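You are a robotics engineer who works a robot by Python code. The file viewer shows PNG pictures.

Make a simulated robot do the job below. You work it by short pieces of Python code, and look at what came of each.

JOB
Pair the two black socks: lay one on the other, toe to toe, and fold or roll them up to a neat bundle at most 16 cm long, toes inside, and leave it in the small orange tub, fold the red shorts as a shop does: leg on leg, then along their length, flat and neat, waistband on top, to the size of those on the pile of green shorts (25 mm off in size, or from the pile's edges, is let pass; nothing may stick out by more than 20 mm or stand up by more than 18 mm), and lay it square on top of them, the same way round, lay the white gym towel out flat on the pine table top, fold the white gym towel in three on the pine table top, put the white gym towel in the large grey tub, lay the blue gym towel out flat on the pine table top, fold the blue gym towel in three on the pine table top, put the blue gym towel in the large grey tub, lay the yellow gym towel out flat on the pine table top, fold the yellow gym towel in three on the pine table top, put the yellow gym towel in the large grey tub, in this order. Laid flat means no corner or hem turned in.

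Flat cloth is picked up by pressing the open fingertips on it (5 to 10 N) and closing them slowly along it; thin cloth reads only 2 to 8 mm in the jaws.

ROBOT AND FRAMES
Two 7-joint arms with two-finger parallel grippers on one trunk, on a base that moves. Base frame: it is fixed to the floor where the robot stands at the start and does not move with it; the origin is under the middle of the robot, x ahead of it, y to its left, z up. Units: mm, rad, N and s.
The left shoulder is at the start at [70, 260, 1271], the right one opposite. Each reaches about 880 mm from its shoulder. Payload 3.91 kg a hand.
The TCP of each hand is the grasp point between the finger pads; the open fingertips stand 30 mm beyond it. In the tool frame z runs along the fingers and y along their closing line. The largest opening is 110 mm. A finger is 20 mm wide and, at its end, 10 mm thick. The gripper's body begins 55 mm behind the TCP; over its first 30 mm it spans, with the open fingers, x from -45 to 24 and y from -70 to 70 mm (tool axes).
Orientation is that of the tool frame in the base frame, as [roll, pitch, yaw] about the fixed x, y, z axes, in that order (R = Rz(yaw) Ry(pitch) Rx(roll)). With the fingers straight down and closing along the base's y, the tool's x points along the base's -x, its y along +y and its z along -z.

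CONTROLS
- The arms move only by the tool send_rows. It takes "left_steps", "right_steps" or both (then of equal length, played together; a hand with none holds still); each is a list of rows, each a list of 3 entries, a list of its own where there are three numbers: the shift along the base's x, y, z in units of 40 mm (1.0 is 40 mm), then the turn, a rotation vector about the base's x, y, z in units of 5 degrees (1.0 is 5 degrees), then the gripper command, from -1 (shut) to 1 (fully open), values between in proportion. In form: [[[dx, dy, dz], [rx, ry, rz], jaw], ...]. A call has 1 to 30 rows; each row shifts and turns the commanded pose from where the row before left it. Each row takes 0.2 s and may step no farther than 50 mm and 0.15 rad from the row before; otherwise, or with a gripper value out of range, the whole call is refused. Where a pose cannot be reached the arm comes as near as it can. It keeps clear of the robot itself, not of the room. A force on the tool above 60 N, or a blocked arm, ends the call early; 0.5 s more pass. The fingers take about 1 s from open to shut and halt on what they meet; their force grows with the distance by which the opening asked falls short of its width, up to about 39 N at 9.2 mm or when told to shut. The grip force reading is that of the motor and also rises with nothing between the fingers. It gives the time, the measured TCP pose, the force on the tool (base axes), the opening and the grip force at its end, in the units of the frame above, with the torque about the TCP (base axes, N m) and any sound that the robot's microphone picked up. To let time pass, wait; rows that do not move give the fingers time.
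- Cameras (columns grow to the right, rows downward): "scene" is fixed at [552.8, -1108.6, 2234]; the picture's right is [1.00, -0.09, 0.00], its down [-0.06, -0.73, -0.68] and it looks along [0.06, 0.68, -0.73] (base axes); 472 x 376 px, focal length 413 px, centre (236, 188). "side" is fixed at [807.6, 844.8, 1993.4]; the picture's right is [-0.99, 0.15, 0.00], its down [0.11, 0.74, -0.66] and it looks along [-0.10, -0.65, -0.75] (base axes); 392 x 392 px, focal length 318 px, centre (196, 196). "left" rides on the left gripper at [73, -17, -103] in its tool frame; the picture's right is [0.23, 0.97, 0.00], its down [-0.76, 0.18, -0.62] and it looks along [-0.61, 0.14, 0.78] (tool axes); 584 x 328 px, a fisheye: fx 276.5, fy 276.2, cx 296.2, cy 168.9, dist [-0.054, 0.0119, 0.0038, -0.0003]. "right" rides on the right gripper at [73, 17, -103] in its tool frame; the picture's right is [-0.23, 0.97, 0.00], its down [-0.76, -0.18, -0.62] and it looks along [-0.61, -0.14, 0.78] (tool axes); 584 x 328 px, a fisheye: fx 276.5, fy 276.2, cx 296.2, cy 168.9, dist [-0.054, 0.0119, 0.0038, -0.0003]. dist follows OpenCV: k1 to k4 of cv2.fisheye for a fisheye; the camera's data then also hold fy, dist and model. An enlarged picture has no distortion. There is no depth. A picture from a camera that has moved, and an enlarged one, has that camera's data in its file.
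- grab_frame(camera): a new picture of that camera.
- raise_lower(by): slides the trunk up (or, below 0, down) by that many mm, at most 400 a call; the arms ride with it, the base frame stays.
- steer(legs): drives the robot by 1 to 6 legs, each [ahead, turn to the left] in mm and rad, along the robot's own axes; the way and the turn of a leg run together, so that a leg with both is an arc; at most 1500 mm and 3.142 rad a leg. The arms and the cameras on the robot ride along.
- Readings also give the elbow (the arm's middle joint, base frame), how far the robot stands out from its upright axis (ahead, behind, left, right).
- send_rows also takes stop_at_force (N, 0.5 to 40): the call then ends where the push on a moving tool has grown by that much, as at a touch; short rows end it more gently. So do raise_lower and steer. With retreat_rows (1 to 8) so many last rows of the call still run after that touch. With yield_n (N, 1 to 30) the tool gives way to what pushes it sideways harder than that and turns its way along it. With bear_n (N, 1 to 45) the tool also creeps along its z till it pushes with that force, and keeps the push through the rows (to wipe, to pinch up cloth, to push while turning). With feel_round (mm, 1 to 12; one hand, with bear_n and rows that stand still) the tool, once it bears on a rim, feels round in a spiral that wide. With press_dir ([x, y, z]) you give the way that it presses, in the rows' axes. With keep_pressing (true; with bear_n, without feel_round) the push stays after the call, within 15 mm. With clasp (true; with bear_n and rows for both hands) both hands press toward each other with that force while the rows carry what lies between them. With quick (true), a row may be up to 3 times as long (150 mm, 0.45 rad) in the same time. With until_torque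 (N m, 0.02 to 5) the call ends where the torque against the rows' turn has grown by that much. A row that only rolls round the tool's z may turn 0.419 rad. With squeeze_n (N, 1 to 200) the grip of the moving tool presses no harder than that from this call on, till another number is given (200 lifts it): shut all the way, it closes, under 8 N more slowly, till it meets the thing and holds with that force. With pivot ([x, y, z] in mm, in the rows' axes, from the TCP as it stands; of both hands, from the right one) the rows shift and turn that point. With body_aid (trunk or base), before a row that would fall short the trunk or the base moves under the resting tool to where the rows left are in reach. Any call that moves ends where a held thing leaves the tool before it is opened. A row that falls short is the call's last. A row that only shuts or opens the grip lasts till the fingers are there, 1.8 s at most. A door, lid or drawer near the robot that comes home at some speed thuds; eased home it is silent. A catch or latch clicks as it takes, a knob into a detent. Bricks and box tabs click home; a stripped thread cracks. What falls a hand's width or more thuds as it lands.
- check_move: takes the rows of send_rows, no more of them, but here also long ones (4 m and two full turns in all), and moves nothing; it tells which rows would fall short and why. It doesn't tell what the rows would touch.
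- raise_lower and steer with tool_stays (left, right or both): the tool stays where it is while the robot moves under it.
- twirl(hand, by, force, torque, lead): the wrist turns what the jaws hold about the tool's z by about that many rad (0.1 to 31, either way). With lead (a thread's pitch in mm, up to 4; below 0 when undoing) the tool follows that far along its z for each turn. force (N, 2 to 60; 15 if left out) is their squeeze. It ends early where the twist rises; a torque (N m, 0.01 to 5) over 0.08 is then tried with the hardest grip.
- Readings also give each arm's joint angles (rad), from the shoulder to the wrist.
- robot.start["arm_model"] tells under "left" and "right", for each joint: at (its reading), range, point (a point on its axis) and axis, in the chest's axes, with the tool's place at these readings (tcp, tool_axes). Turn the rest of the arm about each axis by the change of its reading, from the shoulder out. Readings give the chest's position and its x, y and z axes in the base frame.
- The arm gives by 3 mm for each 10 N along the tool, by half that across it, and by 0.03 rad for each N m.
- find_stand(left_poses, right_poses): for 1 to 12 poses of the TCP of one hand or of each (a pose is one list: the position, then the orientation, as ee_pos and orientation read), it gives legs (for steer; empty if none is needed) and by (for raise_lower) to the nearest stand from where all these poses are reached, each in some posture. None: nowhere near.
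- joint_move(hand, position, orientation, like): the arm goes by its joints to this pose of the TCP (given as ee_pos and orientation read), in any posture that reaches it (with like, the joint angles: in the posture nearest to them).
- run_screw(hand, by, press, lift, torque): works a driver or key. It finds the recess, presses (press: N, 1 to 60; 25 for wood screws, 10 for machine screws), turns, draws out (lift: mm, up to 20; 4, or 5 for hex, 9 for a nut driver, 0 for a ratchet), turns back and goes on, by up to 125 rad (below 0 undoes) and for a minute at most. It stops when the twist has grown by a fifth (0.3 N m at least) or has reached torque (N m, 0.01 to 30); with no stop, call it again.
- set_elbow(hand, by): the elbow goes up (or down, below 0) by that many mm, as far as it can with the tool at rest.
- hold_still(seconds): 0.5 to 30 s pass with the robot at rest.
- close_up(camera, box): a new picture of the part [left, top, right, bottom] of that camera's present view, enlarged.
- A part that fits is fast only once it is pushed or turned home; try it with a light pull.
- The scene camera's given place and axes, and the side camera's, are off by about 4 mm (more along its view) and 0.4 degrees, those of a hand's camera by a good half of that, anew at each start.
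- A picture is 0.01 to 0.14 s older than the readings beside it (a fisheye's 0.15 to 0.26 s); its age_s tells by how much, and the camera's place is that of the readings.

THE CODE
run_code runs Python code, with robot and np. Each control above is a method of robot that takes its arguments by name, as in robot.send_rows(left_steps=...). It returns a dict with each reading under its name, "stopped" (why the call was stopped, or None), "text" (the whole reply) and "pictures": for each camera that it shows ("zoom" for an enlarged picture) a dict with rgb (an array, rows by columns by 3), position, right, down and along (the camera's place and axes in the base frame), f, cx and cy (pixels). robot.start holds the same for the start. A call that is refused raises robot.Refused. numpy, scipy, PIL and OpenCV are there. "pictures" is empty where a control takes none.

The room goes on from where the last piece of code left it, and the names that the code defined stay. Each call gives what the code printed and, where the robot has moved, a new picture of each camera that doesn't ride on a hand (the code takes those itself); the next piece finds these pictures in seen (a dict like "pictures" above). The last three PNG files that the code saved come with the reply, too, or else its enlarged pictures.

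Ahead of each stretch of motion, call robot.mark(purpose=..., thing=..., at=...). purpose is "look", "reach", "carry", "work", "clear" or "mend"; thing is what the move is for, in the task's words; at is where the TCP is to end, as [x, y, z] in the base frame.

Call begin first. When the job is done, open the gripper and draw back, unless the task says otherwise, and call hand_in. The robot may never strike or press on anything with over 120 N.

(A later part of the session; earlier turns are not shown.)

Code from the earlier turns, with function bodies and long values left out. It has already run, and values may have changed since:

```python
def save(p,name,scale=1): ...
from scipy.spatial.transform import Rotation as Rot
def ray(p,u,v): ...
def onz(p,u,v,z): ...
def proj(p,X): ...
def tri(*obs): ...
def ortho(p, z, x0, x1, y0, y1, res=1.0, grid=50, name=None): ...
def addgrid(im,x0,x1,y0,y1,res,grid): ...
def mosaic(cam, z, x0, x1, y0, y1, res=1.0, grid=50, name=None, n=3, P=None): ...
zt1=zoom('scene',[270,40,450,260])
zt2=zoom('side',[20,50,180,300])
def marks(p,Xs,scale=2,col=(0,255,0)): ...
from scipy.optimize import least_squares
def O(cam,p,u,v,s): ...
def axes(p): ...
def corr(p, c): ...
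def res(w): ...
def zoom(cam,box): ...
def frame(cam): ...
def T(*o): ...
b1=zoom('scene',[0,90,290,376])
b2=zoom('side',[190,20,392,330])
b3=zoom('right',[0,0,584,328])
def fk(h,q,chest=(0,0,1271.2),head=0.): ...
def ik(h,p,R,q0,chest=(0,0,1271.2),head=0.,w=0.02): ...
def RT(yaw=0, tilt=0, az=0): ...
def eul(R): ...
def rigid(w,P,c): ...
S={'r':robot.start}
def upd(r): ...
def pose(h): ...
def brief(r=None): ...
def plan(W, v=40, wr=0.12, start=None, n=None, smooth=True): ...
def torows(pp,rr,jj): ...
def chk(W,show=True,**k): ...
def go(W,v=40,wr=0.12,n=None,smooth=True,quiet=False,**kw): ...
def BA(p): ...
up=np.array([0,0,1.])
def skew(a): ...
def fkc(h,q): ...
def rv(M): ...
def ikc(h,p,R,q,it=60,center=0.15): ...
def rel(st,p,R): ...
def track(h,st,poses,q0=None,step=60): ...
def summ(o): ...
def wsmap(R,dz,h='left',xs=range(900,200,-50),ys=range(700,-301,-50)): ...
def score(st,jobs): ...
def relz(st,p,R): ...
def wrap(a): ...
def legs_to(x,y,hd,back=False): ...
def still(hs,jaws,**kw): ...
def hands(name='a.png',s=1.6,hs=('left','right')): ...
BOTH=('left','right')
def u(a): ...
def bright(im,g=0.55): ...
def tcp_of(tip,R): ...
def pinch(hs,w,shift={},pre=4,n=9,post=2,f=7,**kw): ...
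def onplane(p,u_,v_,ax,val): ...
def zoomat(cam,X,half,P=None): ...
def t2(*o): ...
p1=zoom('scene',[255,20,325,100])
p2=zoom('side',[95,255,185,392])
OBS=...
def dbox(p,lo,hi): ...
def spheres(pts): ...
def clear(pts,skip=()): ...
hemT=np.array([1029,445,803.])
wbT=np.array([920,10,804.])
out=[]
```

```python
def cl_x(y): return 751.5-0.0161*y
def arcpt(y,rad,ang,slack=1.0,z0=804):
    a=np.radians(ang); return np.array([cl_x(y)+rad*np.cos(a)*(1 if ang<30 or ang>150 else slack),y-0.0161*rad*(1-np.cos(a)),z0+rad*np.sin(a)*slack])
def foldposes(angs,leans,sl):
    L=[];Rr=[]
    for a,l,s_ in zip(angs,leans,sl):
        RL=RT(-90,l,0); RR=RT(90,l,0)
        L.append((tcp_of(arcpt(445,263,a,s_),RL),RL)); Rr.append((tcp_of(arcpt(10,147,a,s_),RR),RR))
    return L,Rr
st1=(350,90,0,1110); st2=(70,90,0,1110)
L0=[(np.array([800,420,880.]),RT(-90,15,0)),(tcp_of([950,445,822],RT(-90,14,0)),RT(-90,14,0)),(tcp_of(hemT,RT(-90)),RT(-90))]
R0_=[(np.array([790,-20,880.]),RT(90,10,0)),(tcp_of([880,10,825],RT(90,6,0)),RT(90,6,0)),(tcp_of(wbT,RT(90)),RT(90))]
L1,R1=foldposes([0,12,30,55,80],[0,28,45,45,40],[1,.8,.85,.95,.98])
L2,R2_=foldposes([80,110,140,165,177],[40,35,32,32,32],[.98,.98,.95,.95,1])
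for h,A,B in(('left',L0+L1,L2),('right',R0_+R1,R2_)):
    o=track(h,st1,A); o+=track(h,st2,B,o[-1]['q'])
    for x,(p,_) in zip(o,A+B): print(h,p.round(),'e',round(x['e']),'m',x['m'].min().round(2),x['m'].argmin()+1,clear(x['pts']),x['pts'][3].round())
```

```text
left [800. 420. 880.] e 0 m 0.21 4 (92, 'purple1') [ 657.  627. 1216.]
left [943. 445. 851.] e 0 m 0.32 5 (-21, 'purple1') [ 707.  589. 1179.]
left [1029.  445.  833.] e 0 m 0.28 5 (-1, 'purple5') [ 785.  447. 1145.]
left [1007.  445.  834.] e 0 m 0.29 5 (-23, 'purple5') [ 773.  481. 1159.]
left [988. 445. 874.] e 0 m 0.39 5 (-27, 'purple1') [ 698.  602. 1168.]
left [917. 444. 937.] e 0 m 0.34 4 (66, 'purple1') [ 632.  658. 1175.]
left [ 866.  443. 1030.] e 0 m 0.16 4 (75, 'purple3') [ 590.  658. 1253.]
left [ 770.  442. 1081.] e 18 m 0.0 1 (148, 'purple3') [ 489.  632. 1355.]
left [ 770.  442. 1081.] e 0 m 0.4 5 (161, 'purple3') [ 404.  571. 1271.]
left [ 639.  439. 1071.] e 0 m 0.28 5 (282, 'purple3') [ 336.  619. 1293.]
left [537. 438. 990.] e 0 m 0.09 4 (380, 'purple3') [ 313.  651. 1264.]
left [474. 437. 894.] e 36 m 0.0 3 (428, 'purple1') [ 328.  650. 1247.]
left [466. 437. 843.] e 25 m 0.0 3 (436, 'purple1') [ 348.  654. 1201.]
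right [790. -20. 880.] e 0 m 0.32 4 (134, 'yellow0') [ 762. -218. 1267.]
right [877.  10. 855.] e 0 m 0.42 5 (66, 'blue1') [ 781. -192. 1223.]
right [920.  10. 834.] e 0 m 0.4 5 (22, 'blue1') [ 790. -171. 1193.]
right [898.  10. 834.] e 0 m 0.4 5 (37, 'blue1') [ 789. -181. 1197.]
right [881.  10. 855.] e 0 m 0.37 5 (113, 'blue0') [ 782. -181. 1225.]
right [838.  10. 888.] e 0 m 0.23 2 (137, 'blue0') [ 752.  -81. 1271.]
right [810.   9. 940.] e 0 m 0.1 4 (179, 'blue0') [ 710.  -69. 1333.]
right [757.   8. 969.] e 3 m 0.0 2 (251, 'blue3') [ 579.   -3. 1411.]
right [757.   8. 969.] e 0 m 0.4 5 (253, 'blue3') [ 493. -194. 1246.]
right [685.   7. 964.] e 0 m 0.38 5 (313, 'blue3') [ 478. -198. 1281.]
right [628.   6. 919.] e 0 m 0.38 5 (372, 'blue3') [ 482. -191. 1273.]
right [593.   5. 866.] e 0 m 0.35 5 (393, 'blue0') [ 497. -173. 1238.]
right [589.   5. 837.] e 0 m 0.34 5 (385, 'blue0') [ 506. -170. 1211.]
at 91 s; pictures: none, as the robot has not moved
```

```python
OBS['purple']=([885,465,1172],[945,700,1305])
for st1,st2,le in[((350,90,0,1130),(20,90,0,1130),30),((350,90,0,1150),(20,90,0,1150),30),((350,110,0,1150),(40,110,0,1150),30)]:
  print(st1,st2)
  L1,R1=foldposes([0,12,30,58],[0,25,38,36],[1,.8,.85,.95])
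  L2,R2_=foldposes([58,85,112,140,165,177],[36,34,32,le,le,le],[.95,.98,.98,.95,.95,1])
  for h,A,B in(('left',L0+L1,L2),('right',R0_+R1,R2_)):
    o=track(h,st1,A); o+=track(h,st2,B,o[-1]['q'])
    print(h,[(round(x['e']),round(float(x['m'].min()),2),int(x['m'].argmin()+1),clear(x['pts'])[0]) for x in o])
```

```text
(350, 90, 0, 1130) (20, 90, 0, 1130)
left [(0, 0.22, 4, 91), (0, 0.34, 5, 7), (0, 0.3, 5, 11), (0, 0.3, 5, 1), (0, 0.39, 5, -4), (0, 0.4, 5, 46), (0, 0.23, 4, 68), (0, 0.17, 3, 68), (0, 0.37, 5, 170), (0, 0.32, 5, 284), (0, 0.3, 5, 378), (0, 0.09, 4, 451), (0, 0.12, 4, 456)]
right [(0, 0.34, 4, 126), (0, 0.42, 5, 62), (0, 0.4, 5, 20), (0, 0.4, 5, 34), (0, 0.38, 5, 109), (0, 0.29, 5, 122), (0, 0.16, 4, 160), (0, 0.38, 2, 203), (0, 0.37, 5, 248), (0, 0.38, 5, 310), (0, 0.39, 5, 367), (0, 0.38, 5, 413), (0, 0.38, 5, 416)]
(350, 90, 0, 1150) (20, 90, 0, 1150)
left [(0, 0.24, 4, 87), (0, 0.35, 5, 7), (0, 0.31, 3, 11), (0, 0.31, 5, -2), (0, 0.41, 5, -4), (0, 0.43, 5, 44), (0, 0.22, 4, 68), (0, 0.25, 3, 68), (0, 0.38, 5, 170), (0, 0.33, 5, 284), (0, 0.3, 4, 378), (0, 0.11, 4, 447), (0, 0.15, 4, 453)]
right [(0, 0.35, 4, 118), (0, 0.41, 5, 59), (0, 0.4, 5, 17), (0, 0.4, 5, 32), (0, 0.37, 5, 104), (0, 0.27, 5, 114), (0, 0.17, 4, 149), (0, 0.38, 2, 203), (0, 0.36, 5, 248), (0, 0.38, 5, 310), (0, 0.39, 5, 367), (0, 0.38, 5, 410), (0, 0.38, 5, 413)]
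(350, 110, 0, 1150) (40, 110, 0, 1150)
left [(0, 0.22, 4, 87), (0, 0.36, 5, 6), (0, 0.32, 5, 10), (0, 0.32, 5, -5), (0, 0.41, 5, -4), (0, 0.42, 5, 41), (0, 0.2, 4, 68), (0, 0.5, 5, 68), (0, 0.37, 5, 170), (0, 0.32, 5, 284), (0, 0.2, 4, 378), (0, 0.02, 4, 442), (0, 0.07, 4, 446)]
right [(0, 0.32, 4, 121), (0, 0.41, 5, 58), (0, 0.4, 5, 16), (0, 0.4, 5, 31), (0, 0.38, 5, 106), (0, 0.28, 5, 112), (0, 0.13, 4, 147), (0, 0.44, 5, 203), (0, 0.38, 5, 248), (0, 0.39, 5, 310), (0, 0.39, 5, 367), (0, 0.37, 5, 407), (0, 0.37, 5, 408)]
at 91 s; pictures: none, as the robot has not moved
```

```python
def W2(p,R,base=None):
    bx,by,bh=base or S['r']['robot x, y, heading']; Rc=Rot.from_euler('z',bh).as_matrix()
    return Rc@np.array(p,float)+[bx,by,0],Rc@R
robot.mark(purpose='reach',thing='red shorts',at=[800,420,880])
W={'left':[(*W2([450,330,1000],RT(-90,15,0)),44)],'right':[(*W2([440,-110,1000],RT(90,10,0)),44)]}
r=chk(W)
if 'short' not in r['text']:
    go(W,v=35)
    bx,by,bh=S['r']['robot x, y, heading']; rad=100.
    def f(w):
        th,s_=w; return [bx+s_*np.cos(th)+rad*np.sin(th)-350, by+s_*np.sin(th)+rad*(1-np.cos(th))-90]
    th,s_=least_squares(f,[1.57,400]).x; L=[[0,float(th-bh)],[float(s_),0],[float(rad*th),float(-th)]]; print(L)
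    upd(robot.steer(legs=L)); brief()
```

```text
9 rows: every row is in reach
t 94.1 stopped: None | base [259.9, -432.1, 0.796] chest z 1270.8
  left [339.3, 120.3, 1000.5] [1.651e+02 1.000e-01 1.355e+02] F [-0.5, 0.5, -0.2] w 44.2 gf 0.1 elb [93.0, 174.0, 1333.0] q [ 1.87  0.91 -2.06  2.28 -1.19 -0.27  1.3 ]
  right [646.3, -195.9, 999.3] [-170.3    0.3  -44.3] F [0.0, -0.3, 0.2] w 43.4 gf 0.0 elb [794.0, -344.0, 1359.0] q [ 1.84  0.24 -1.98  2.17 -1.19 -0.13  1.89]
  >> left joints allow a turn about the tool's z of: [4.189, -1.571] | right joints allow a turn about the tool's z of: [1.047, -4.887]
  off: {'left': [0.4, -0.0, 0.5], 'right': [-0.0, -1.3, -0.7]} 10 rows
[[0, 0.7983116666725416], [419.864763941915, 0], [159.43116666725416, -1.5943116666725416]]
t 102.7 stopped: None | base [347.9, 98.2, 0.022] chest z 1270.8
  left [786.9, 432.8, 999.7] [1.65e+02 1.00e-01 9.10e+01] F [0.3, 0.5, -0.3] w 44.2 gf 0.1 elb [649.0, 642.0, 1332.0] q [ 1.87  0.91 -2.06  2.28 -1.19 -0.27  1.3 ]
  right [785.4, -8.3, 999.7] [-1.704e+02  1.000e-01 -8.880e+01] F [-0.2, -0.5, 0.3] w 43.4 gf 0.0 elb [787.0, -218.0, 1359.0] q [ 1.84  0.24 -1.98  2.16 -1.2  -0.13  1.89]
at 103 s; pictures: scene, side
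```

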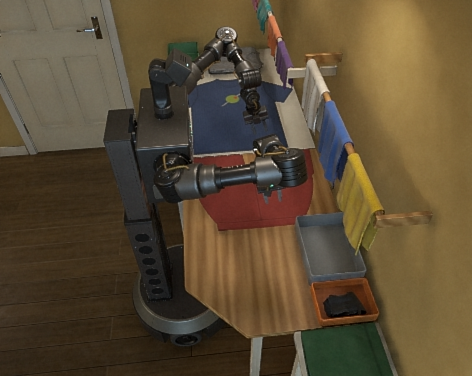

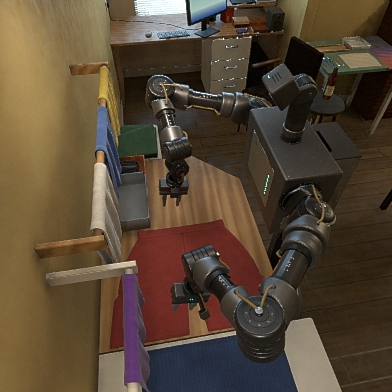

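```python
sb=zoomat('scene',[1005,-396,830],32); save(bright(sb['rgb']),'c.png',2)
robot.mark(purpose='reach',thing='red shorts',at=tcp_of(hemT,RT(-90)).tolist())
upd(robot.raise_lower(by=-120))
hemT=np.array([1027,443,803.]); wbT=np.array([920,9,804.])
W={'left':[(tcp_of([900,441,828],RT(-90,16,0)),RT(-90,16,0)),(tcp_of([975,442,821],RT(-90,12,0)),RT(-90,12,0)),(tcp_of(hemT+7*up,RT(-90)),RT(-90))],
   'right':[(tcp_of([850,4,834],RT(90,8,0)),RT(90,8,0)),(tcp_of([890,8,826],RT(90,5,0)),RT(90,5,0)),(tcp_of(wbT+12*up,RT(90)),RT(90))]}
r=chk(W)
if 'short' not in r['text']:
    go(W,v=[28,22,14],stop_at_force=None) if False else go(W,v=[28,22,14])
    hands(); save(zoomat('scene',[1000,400,1000],60),'b.png',2)
```

```text
7 rows: every row is in reach
t 108.0 stopped: None | base [347.9, 98.2, 0.022] chest z 1151.7
  left [1026.8, 443.0, 838.8] [ 1.799e+02 -1.000e-01  8.980e+01] F [-0.1, -0.3, 0.1] w 44.2 gf 0.0 elb [782.0, 428.0, 1150.0] q [ 1.62  0.23 -2.28  0.6  -1.17  0.59  0.44]
  right [920.0, 8.2, 845.5] [179.9   0.2 -89.9] F [-0.2, -0.2, 0.3] w 43.4 gf 0.2 elb [798.0, -179.0, 1197.0] q [ 1.73  0.13 -2.04  1.4  -1.15  0.23  1.3 ]
  >> left joints allow a turn about the tool's z of: [3.665, -2.793] | right joints allow a turn about the tool's z of: [1.745, -4.538]
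  off: {'left': [-0.2, 0.0, -1.2], 'right': [0.0, -0.8, -0.5]} 13 rows
at 108 s; pictures: scene, side, c.png, a.png, b.png
```

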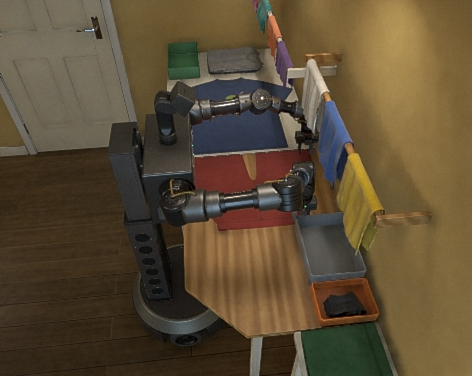

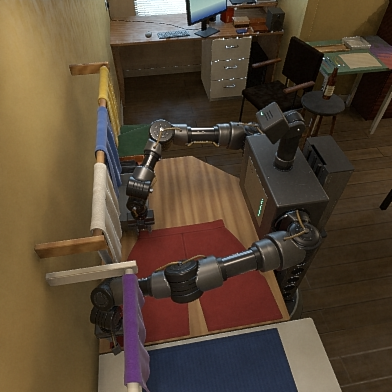

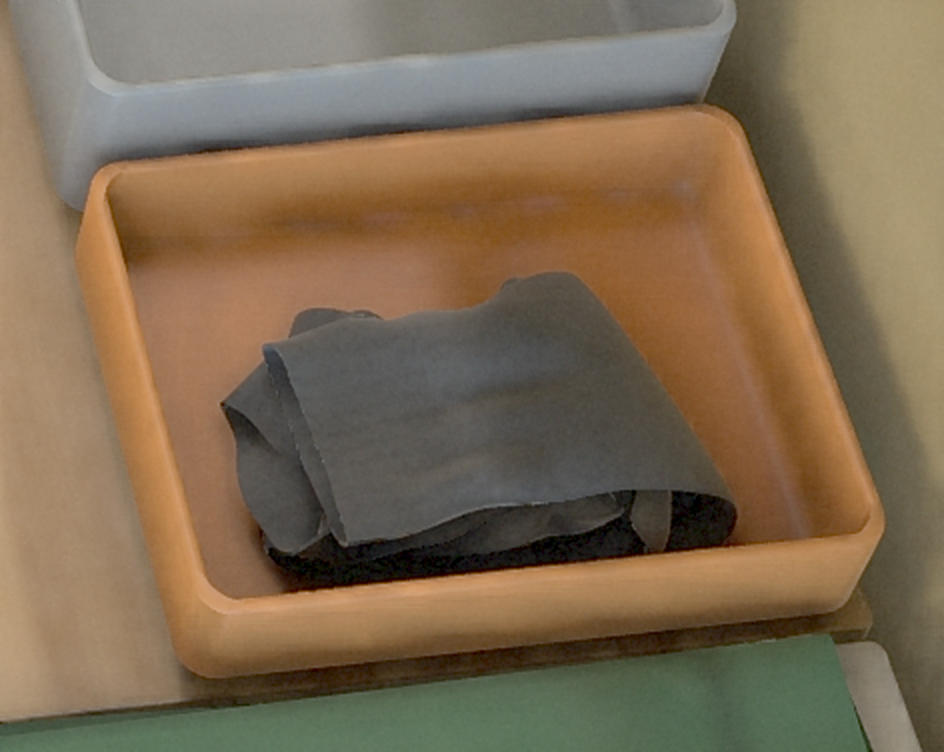

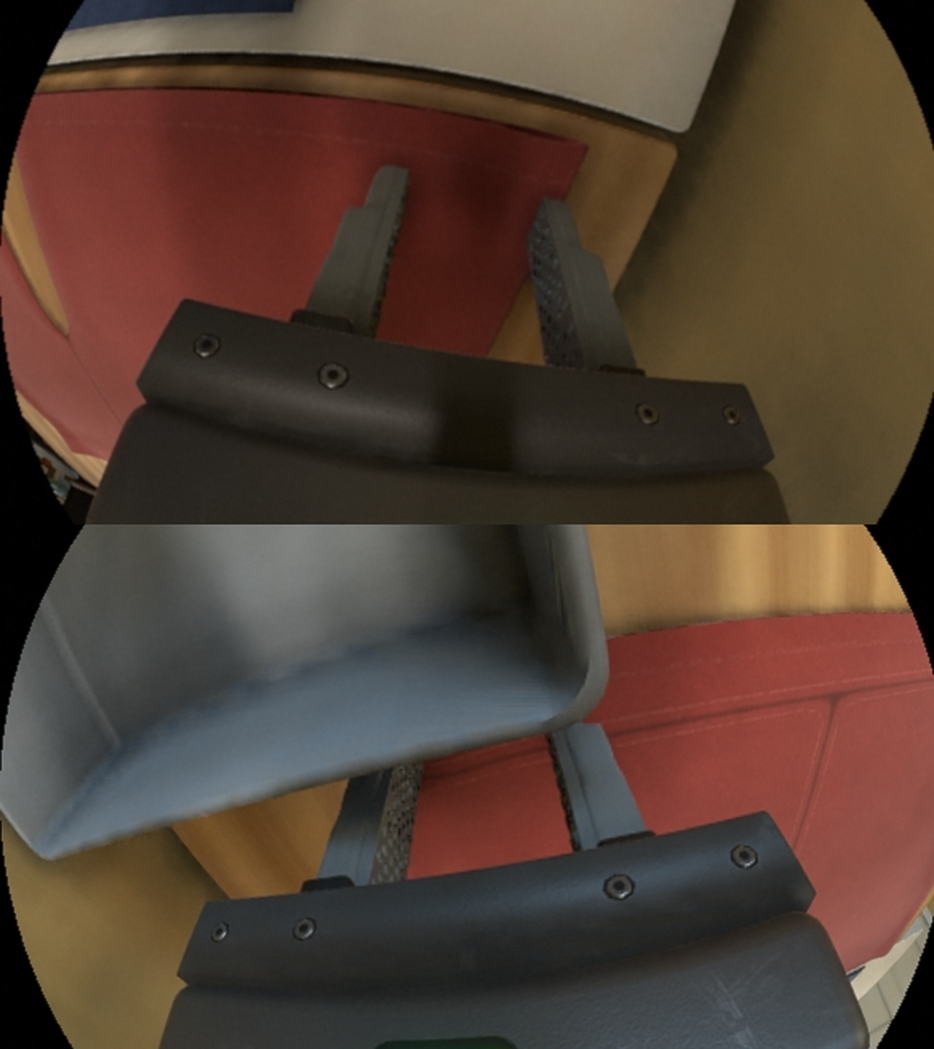

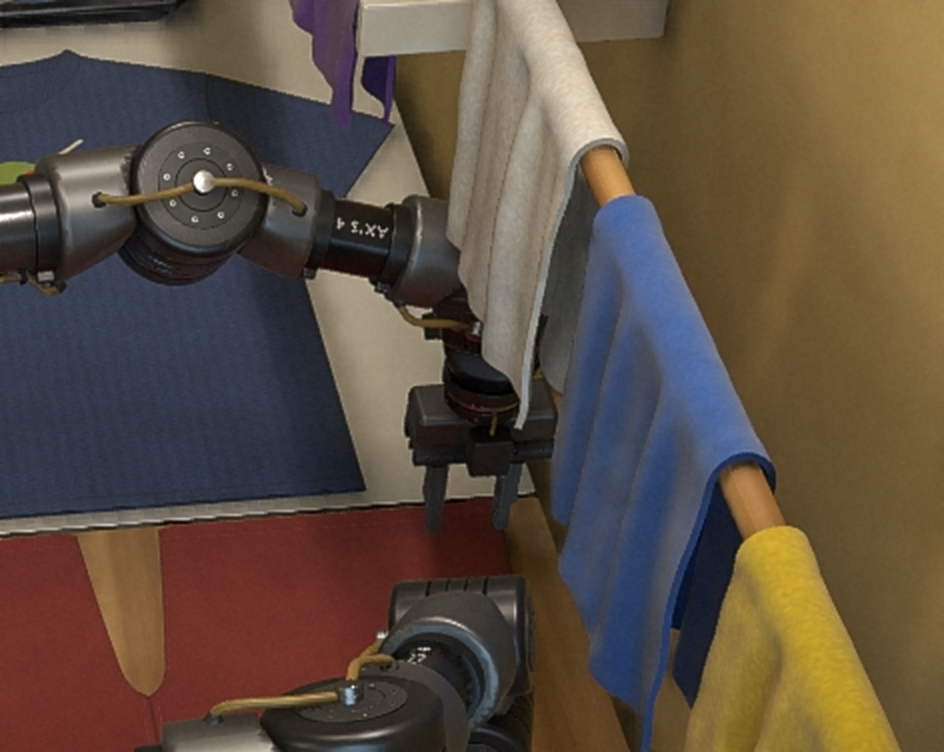

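```python
robot.mark(purpose='reach',thing='red shorts',at=[1007,443,832])
pinch(BOTH,44,{'left':[-20,0,0],'right':[-20,0,0]},pre=8,n=8)
hands(); save(zoomat('scene',[950,200,830],60),'b.png',2)
```

```text
t 111.9 stopped: None | base [347.9, 98.2, 0.022] chest z 1151.7
  left [1007.5, 442.1, 832.7] [179.6   0.   89.9] F [1.7, -1.7, 7.0] w 6.5 gf 7.0 elb [772.0, 466.0, 1159.1] q [ 1.64  0.34 -2.15  0.82 -1.18  0.42  0.51]
  right [901.1, 9.1, 833.8] [-179.8    0.2  -89.9] F [2.0, 0.8, 6.4] w 6.5 gf 5.8 elb [799.0, -186.0, 1189.0] q [ 1.7   0.15 -2.03  1.48 -1.14  0.17  1.36]
  >> left joints allow a turn about the tool's z of: [3.84, -2.793] | right joints allow a turn about the tool's z of: [1.745, -4.538]
at 112 s; pictures: scene, side, a.png, b.png
```

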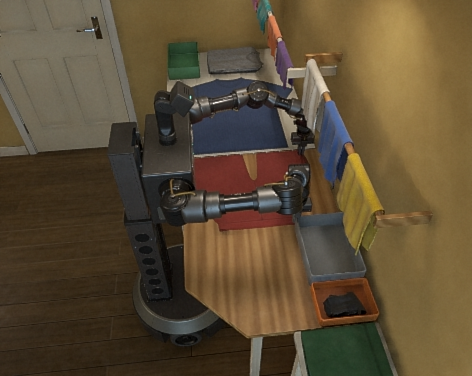

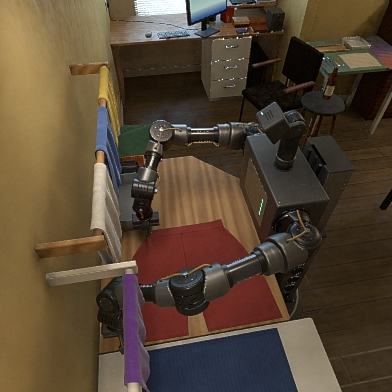

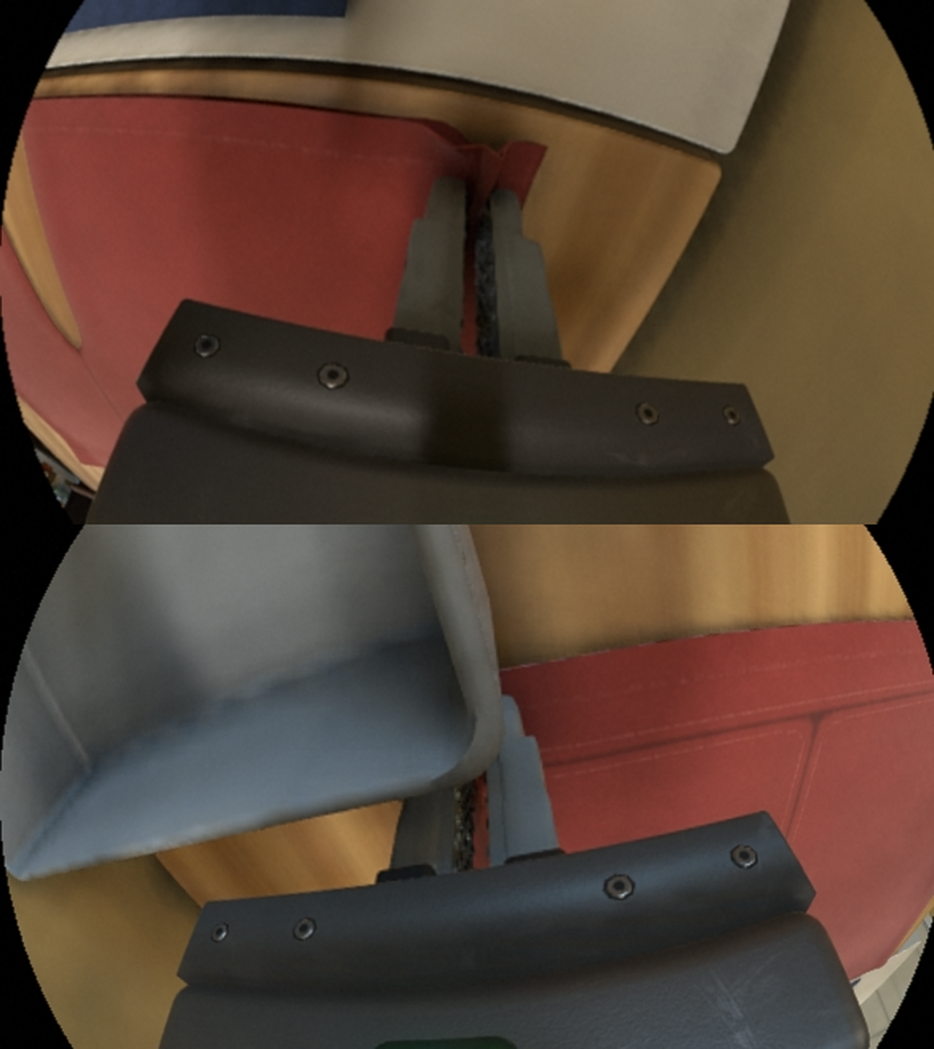

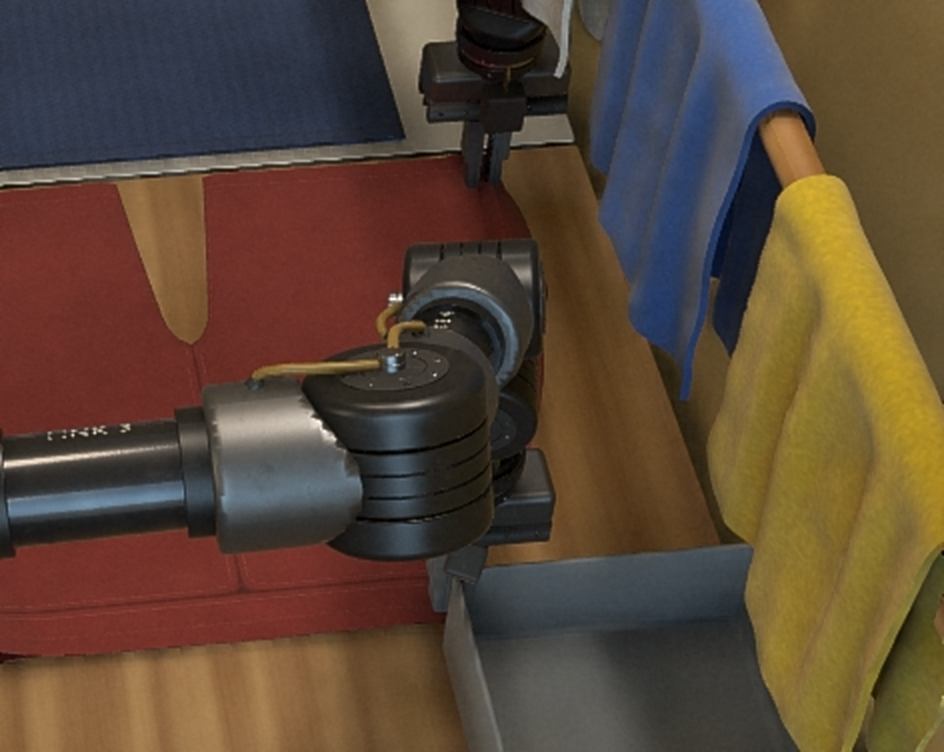

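```python
def foldposes(angs,leans,sl):
    L=[];Rr=[]
    for a,l,s_ in zip(angs,leans,sl):
        RL=RT(-90,l,0); RR=RT(90,l,0)
        L.append((tcp_of(arcpt(442,262,a,s_),RL),RL)); Rr.append((tcp_of(arcpt(9,149,a,s_),RR),RR))
    return L,Rr
r=still(BOTH,[0,0])
L1,R1=foldposes([12,30,58],[22,36,36],[.8,.85,.95])
L1[0]=(L1[0][0]+[-8,0,-8],L1[0][1])
W={'left':L1,'right':R1}
c=chk(W,v=22)
if 'short' not in c['text'] and min(r['left_finger_force'],r['right_finger_force'])>15:
    robot.mark(purpose='work',thing='red shorts',at=L1[-1][0].tolist())
    go(W,v=22); hands()
```

```text
t 112.4 stopped: None | base [347.9, 98.2, 0.022] chest z 1151.8
  left [1007.5, 442.1, 832.7] [179.6   0.   89.9] F [1.5, -1.4, 7.3] w 6.5 gf 6.6 elb [772.0, 465.0, 1159.0] q [ 1.64  0.34 -2.15  0.81 -1.18  0.42  0.51]
  right [901.0, 9.2, 833.7] [-179.8    0.2  -89.9] F [2.1, 0.7, 6.7] w 6.5 gf 5.8 elb [799.0, -186.0, 1189.0] q [ 1.7   0.15 -2.03  1.48 -1.14  0.17  1.36]
  >> left joints allow a turn about the tool's z of: [3.84, -2.793] | right joints allow a turn about the tool's z of: [1.745, -4.538]
15 rows: every row is in reach
at 113 s; pictures: scene, side
```

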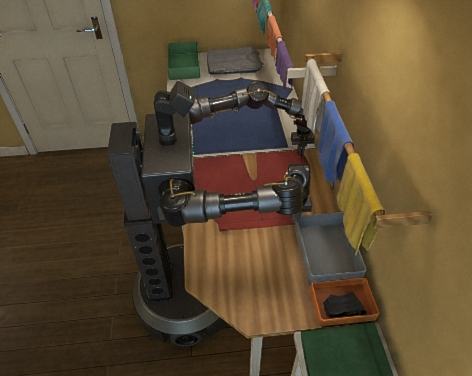

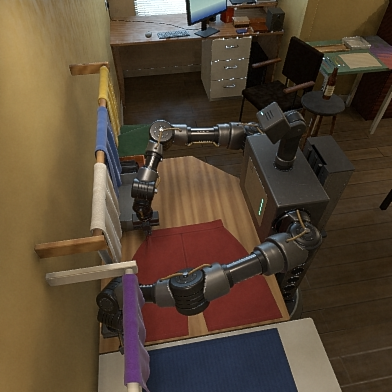

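```python
print(S['r']['text'])
robot.mark(purpose='work',thing='red shorts',at=L1[-1][0].tolist())
go(W,v=22); hands(); save(zoomat('side',[850,250,900],80),'b.png',2)
```

```text
clock: 112.4
left_ee_pos: [1007.5, 442.1, 832.7]
left_orientation: [3.135, 0.0, 1.569]
left_contact_force: [1.5, -1.4, 7.3]
left_mean force: [1.66, -1.43, 7.06]
left_wrist_torque: [-0.02, -0.04, 0.0]
left_grip_width: 6.5
left_finger_force: 6.6
left_joint angles: [1.637, 0.342, -2.15, 0.813, -1.183, 0.417, 0.513]
left_elbow: [772.0, 465.0, 1159.0]
right_ee_pos: [901.0, 9.2, 833.7]
right_orientation: [-3.138, 0.004, -1.569]
right_contact_force: [2.1, 0.7, 6.7]
right_mean force: [2.0, 0.7, 6.48]
right_wrist_torque: [0.1, -0.08, -0.01]
right_grip_width: 6.5
right_finger_force: 5.8
right_joint angles: [1.703, 0.15, -2.026, 1.484, -1.145, 0.166, 1.361]
right_elbow: [799.0, -186.0, 1189.0]
left joints allow a turn about the tool's z of: [3.84, -2.793]
right joints allow a turn about the tool's z of: [1.745, -4.538]
trunk travel left (down, up): [-661.0, 279.0]
robot x, y, heading: [347.9, 98.2, 0.022]
stands out: [730.0, 280.0, 440.0, 360.0]
chest position: [344.5, 92.4, 1151.8]
chest axes: [[0.9997, 0.0233, 0.0008], [-0.0233, 0.9997, 0.0003], [-0.0008, -0.0003, 1.0]]
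t 116.0 stopped: None | base [347.9, 98.2, 0.022] chest z 1149.8
  left [858.0, 440.8, 1035.2] [144.4  -0.2  90. ] F [-0.1, 1.5, -0.5] w 2.1 gf 39.0 elb [608.0, 652.0, 1278.0] q [ 2.18  0.96 -1.96  2.26 -1.25 -0.25  1.25]
  right [807.6, 6.8, 945.0] [-144.3    0.   -90.1] F [-0.4, 0.4, -0.3] w 6.5 gf 5.8 elb [753.0, -122.0, 1330.0] q [ 2.11 -0.02 -2.13  2.36 -1.23 -0.44  2.35]
  >> left joints allow a turn about the tool's z of: [4.189, -1.745] | right joints allow a turn about the tool's z of: [0.524, -5.236]
  off: {'left': [-0.6, 0.8, -4.1], 'right': [-1.1, -1.1, -3.3]} 15 rows
at 118 s; pictures: scene, side, a.png, b.png
```

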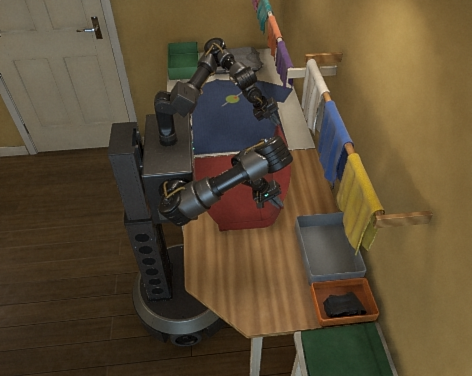

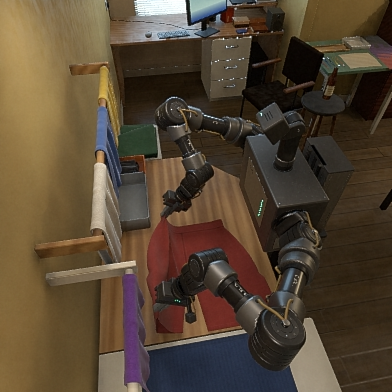

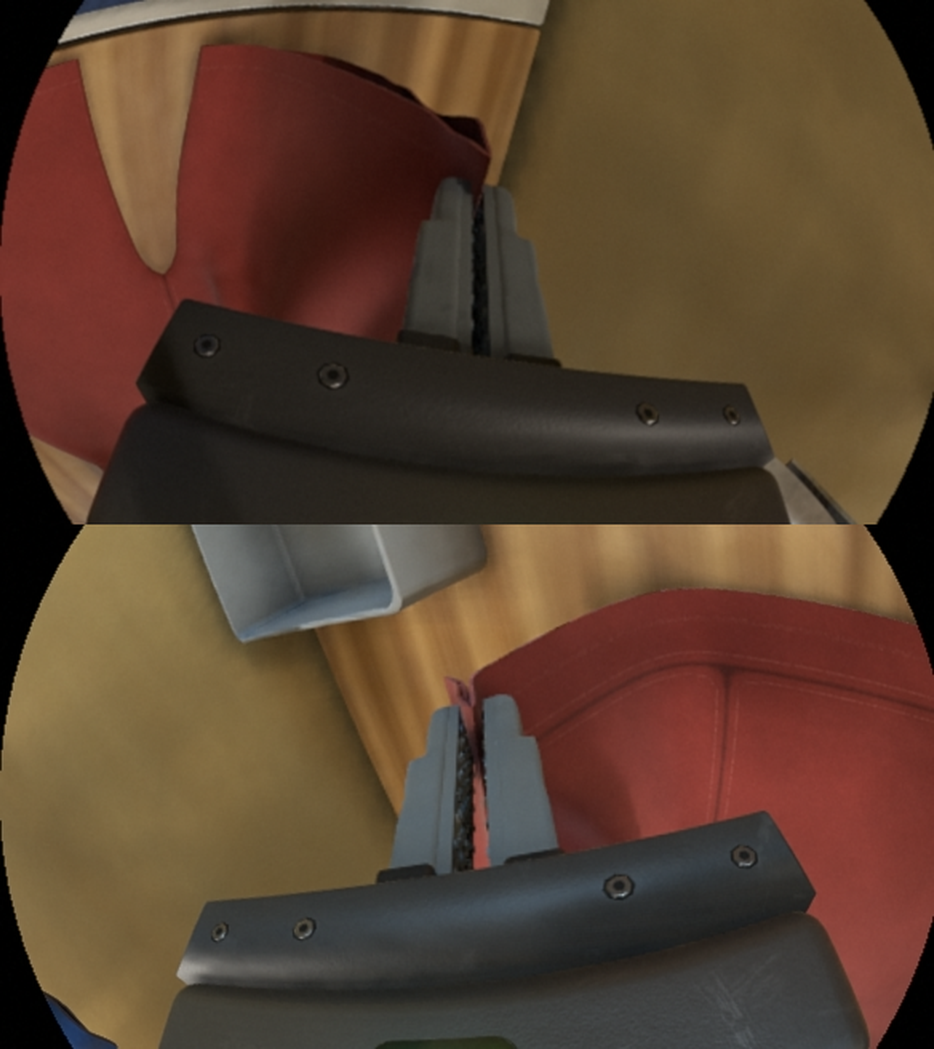

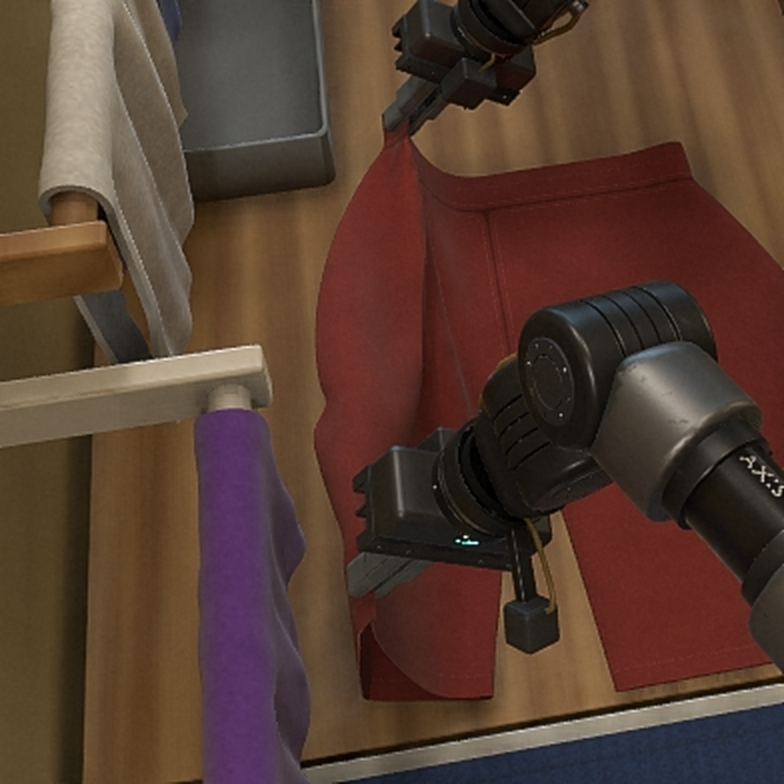

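```python
A=zoomat('scene',[850,220,900],52); save(bright(A['rgb'],.7),'a.png',2.2)
B=zoom('left',[0,100,140,240]); save(bright(B['rgb'],.7),'b.png',1.8)
C_=zoom('right',[444,100,584,240]); save(bright(C_['rgb'],.7),'c.png',1.8)
```

```text
at 118 s; pictures: a.png, b.png, c.png
```

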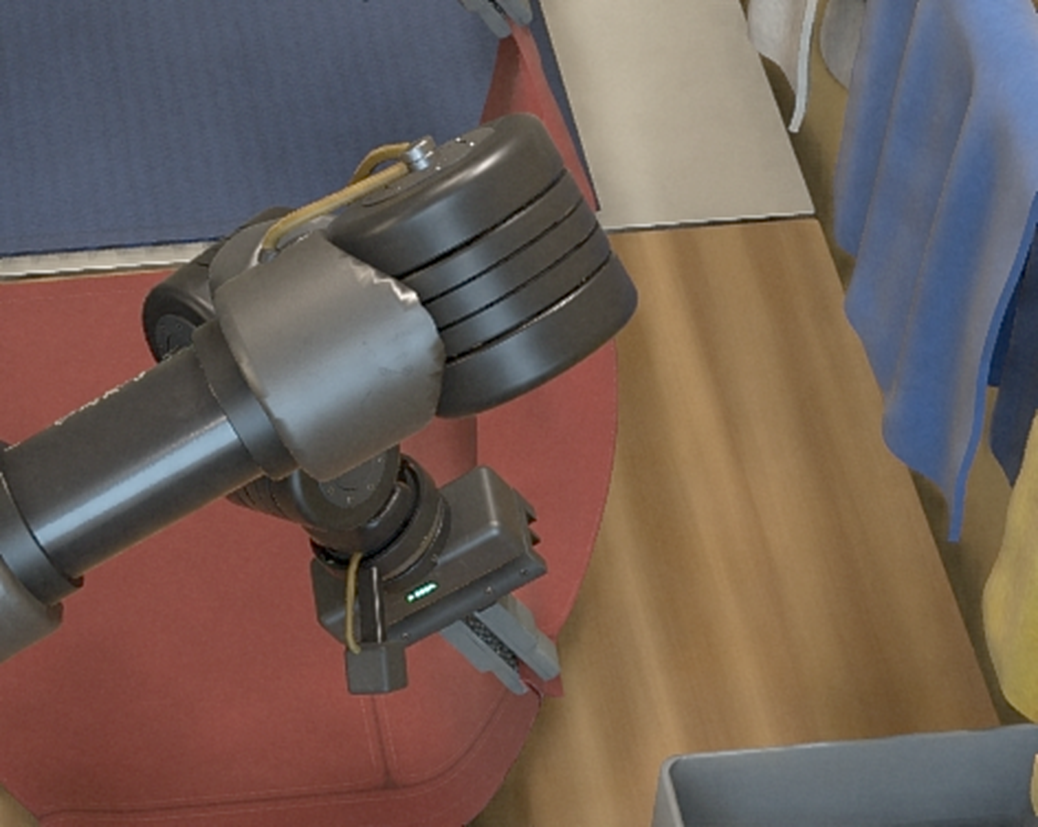

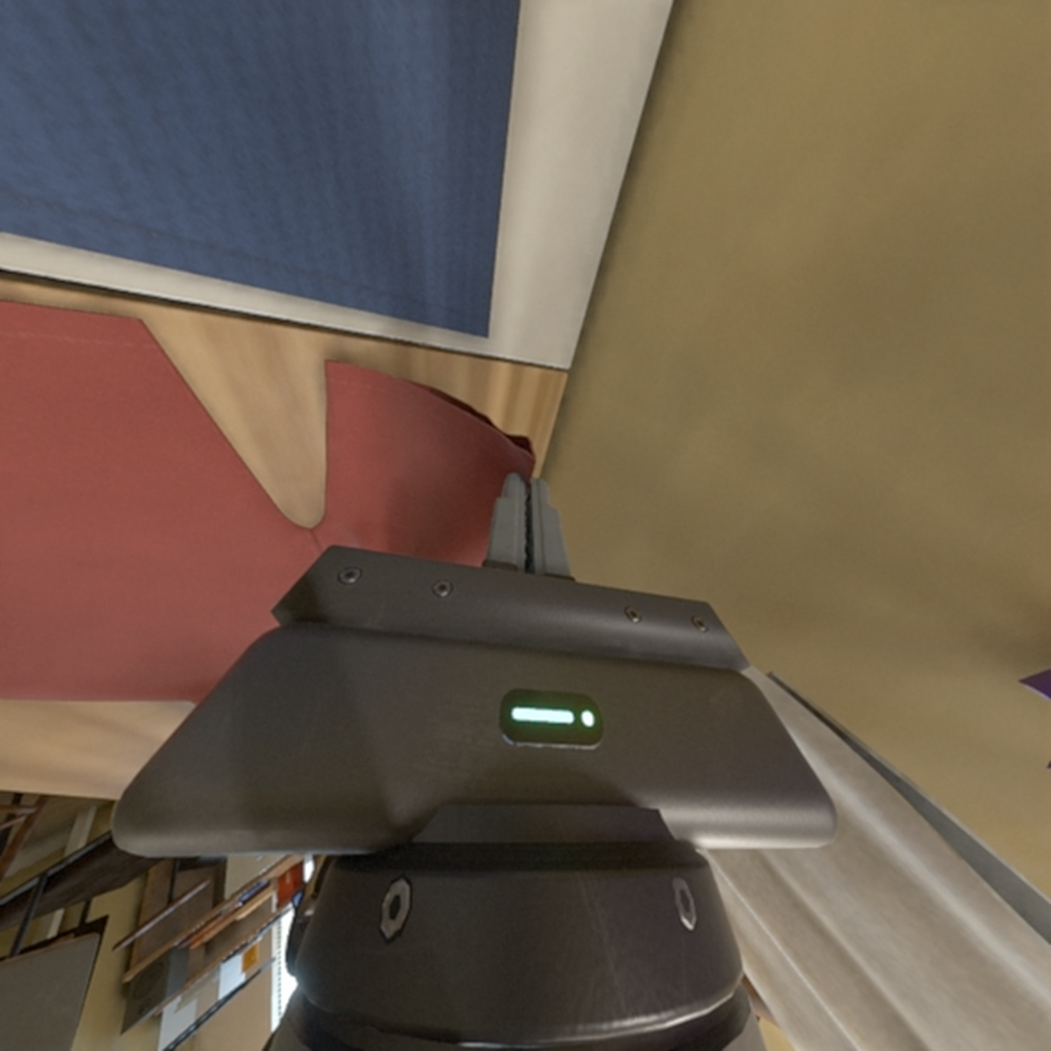

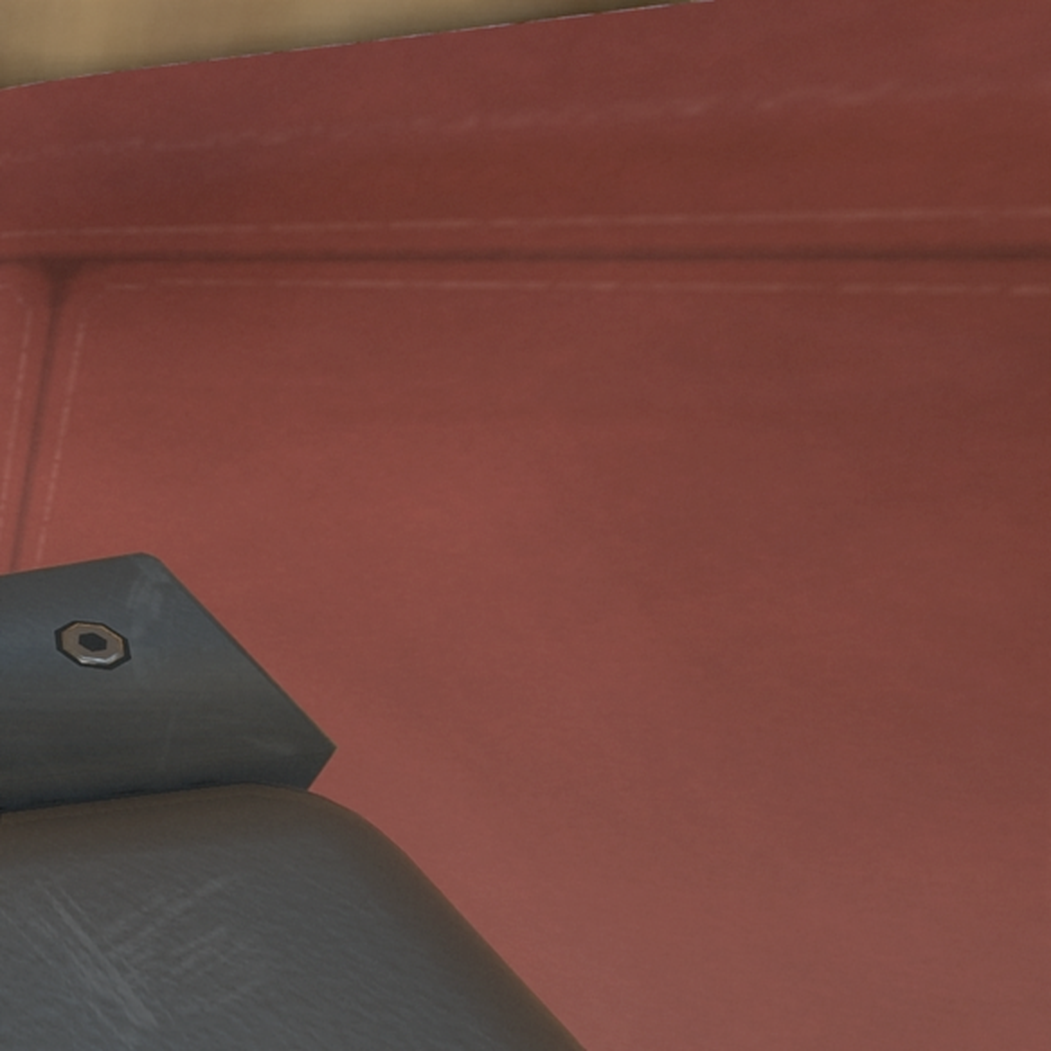

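```python
robot.mark(purpose='work',thing='red shorts',at=pose('left')[0].tolist())
r=upd(robot.steer(legs=[[-328,0]],tool_stays='both')); brief()
hands()
```

```text
t 125.2 stopped: None | base [20.7, 80.3, 0.026] chest z 1150.8
  left [857.8, 440.9, 1035.2] [144.5  -0.2  90. ] F [0.1, 1.2, -0.3] w 2.1 gf 39.3 elb [455.0, 384.0, 1199.0] q [ 1.76  0.12 -2.5   0.25 -0.7   0.69  0.66]
  right [807.2, 7.7, 944.5] [-144.4    0.   -90. ] F [-0.6, 0.3, -0.3] w 6.5 gf 5.0 elb [463.0, -123.0, 1217.0] q [ 1.8  -0.05 -2.26  0.86 -0.83  0.08  1.1 ]
at 126 s; pictures: scene, side, a.png
```

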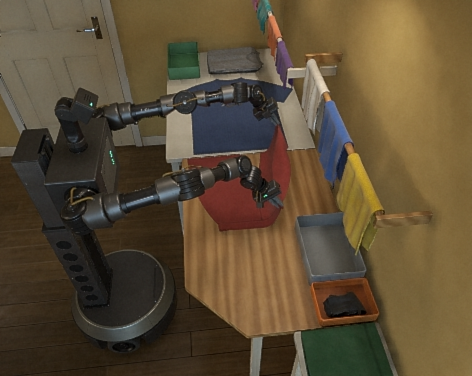

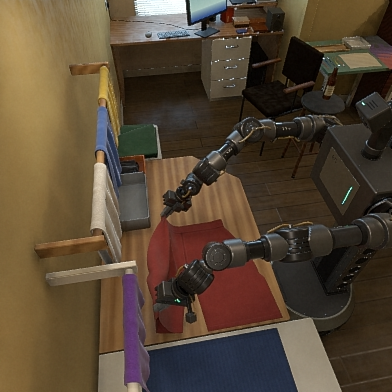

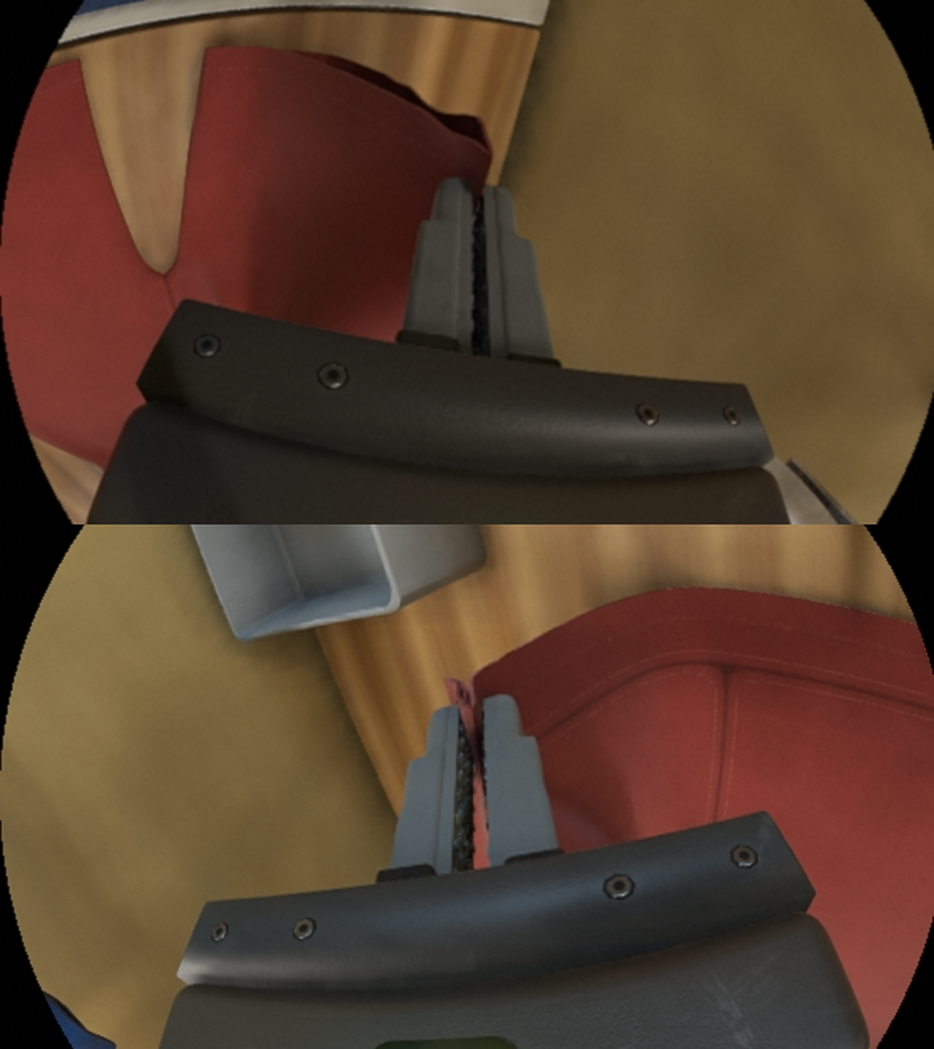

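```python
L2,R2_=foldposes([82,108,128],[36,34,32],[.99,.99,.98])
L2=[(p+[0,-2,0],R) for p,R in L2]; R2_=[(p+[0,2,0],R) for p,R in R2_]
W={'left':L2,'right':R2_}; c=chk(W,v=25)
if 'short' not in c['text']:
    robot.mark(purpose='work',thing='red shorts',at=L2[-1][0].tolist())
    go(W,v=25); hands(); save(bright(zoomat('side',[680,250,880],85)['rgb'],.7),'b.png',2.2);save(bright(zoomat('scene',[680,250,880],60)['rgb'],.7),'c.png',2.2)
```

```text
14 rows: every row is in reach
t 129.1 stopped: None | base [20.8, 80.3, 0.026] chest z 1151.1
  left [570.7, 432.9, 1032.2] [148.1   0.2  90. ] F [0.3, 0.9, -0.4] w 2.1 gf 38.7 elb [301.0, 628.0, 1278.0] q [ 2.12  0.89 -1.95  2.06 -1.22 -0.17  1.12]
  right [645.7, 7.0, 944.8] [-147.9    0.   -90. ] F [-0.6, -0.1, -0.3] w 6.5 gf 5.3 elb [453.0, -199.0, 1270.0] q [ 1.93  0.16 -2.06  1.69 -1.09 -0.26  1.53]
  >> left joints allow a turn about the tool's z of: [4.189, -1.92] | right joints allow a turn about the tool's z of: [1.571, -4.712]
  off: {'left': [0.3, -0.3, 0.4], 'right': [0.1, -0.1, 0.3]} 14 rows
at 129 s; pictures: scene, side, a.png, b.png, c.png
```

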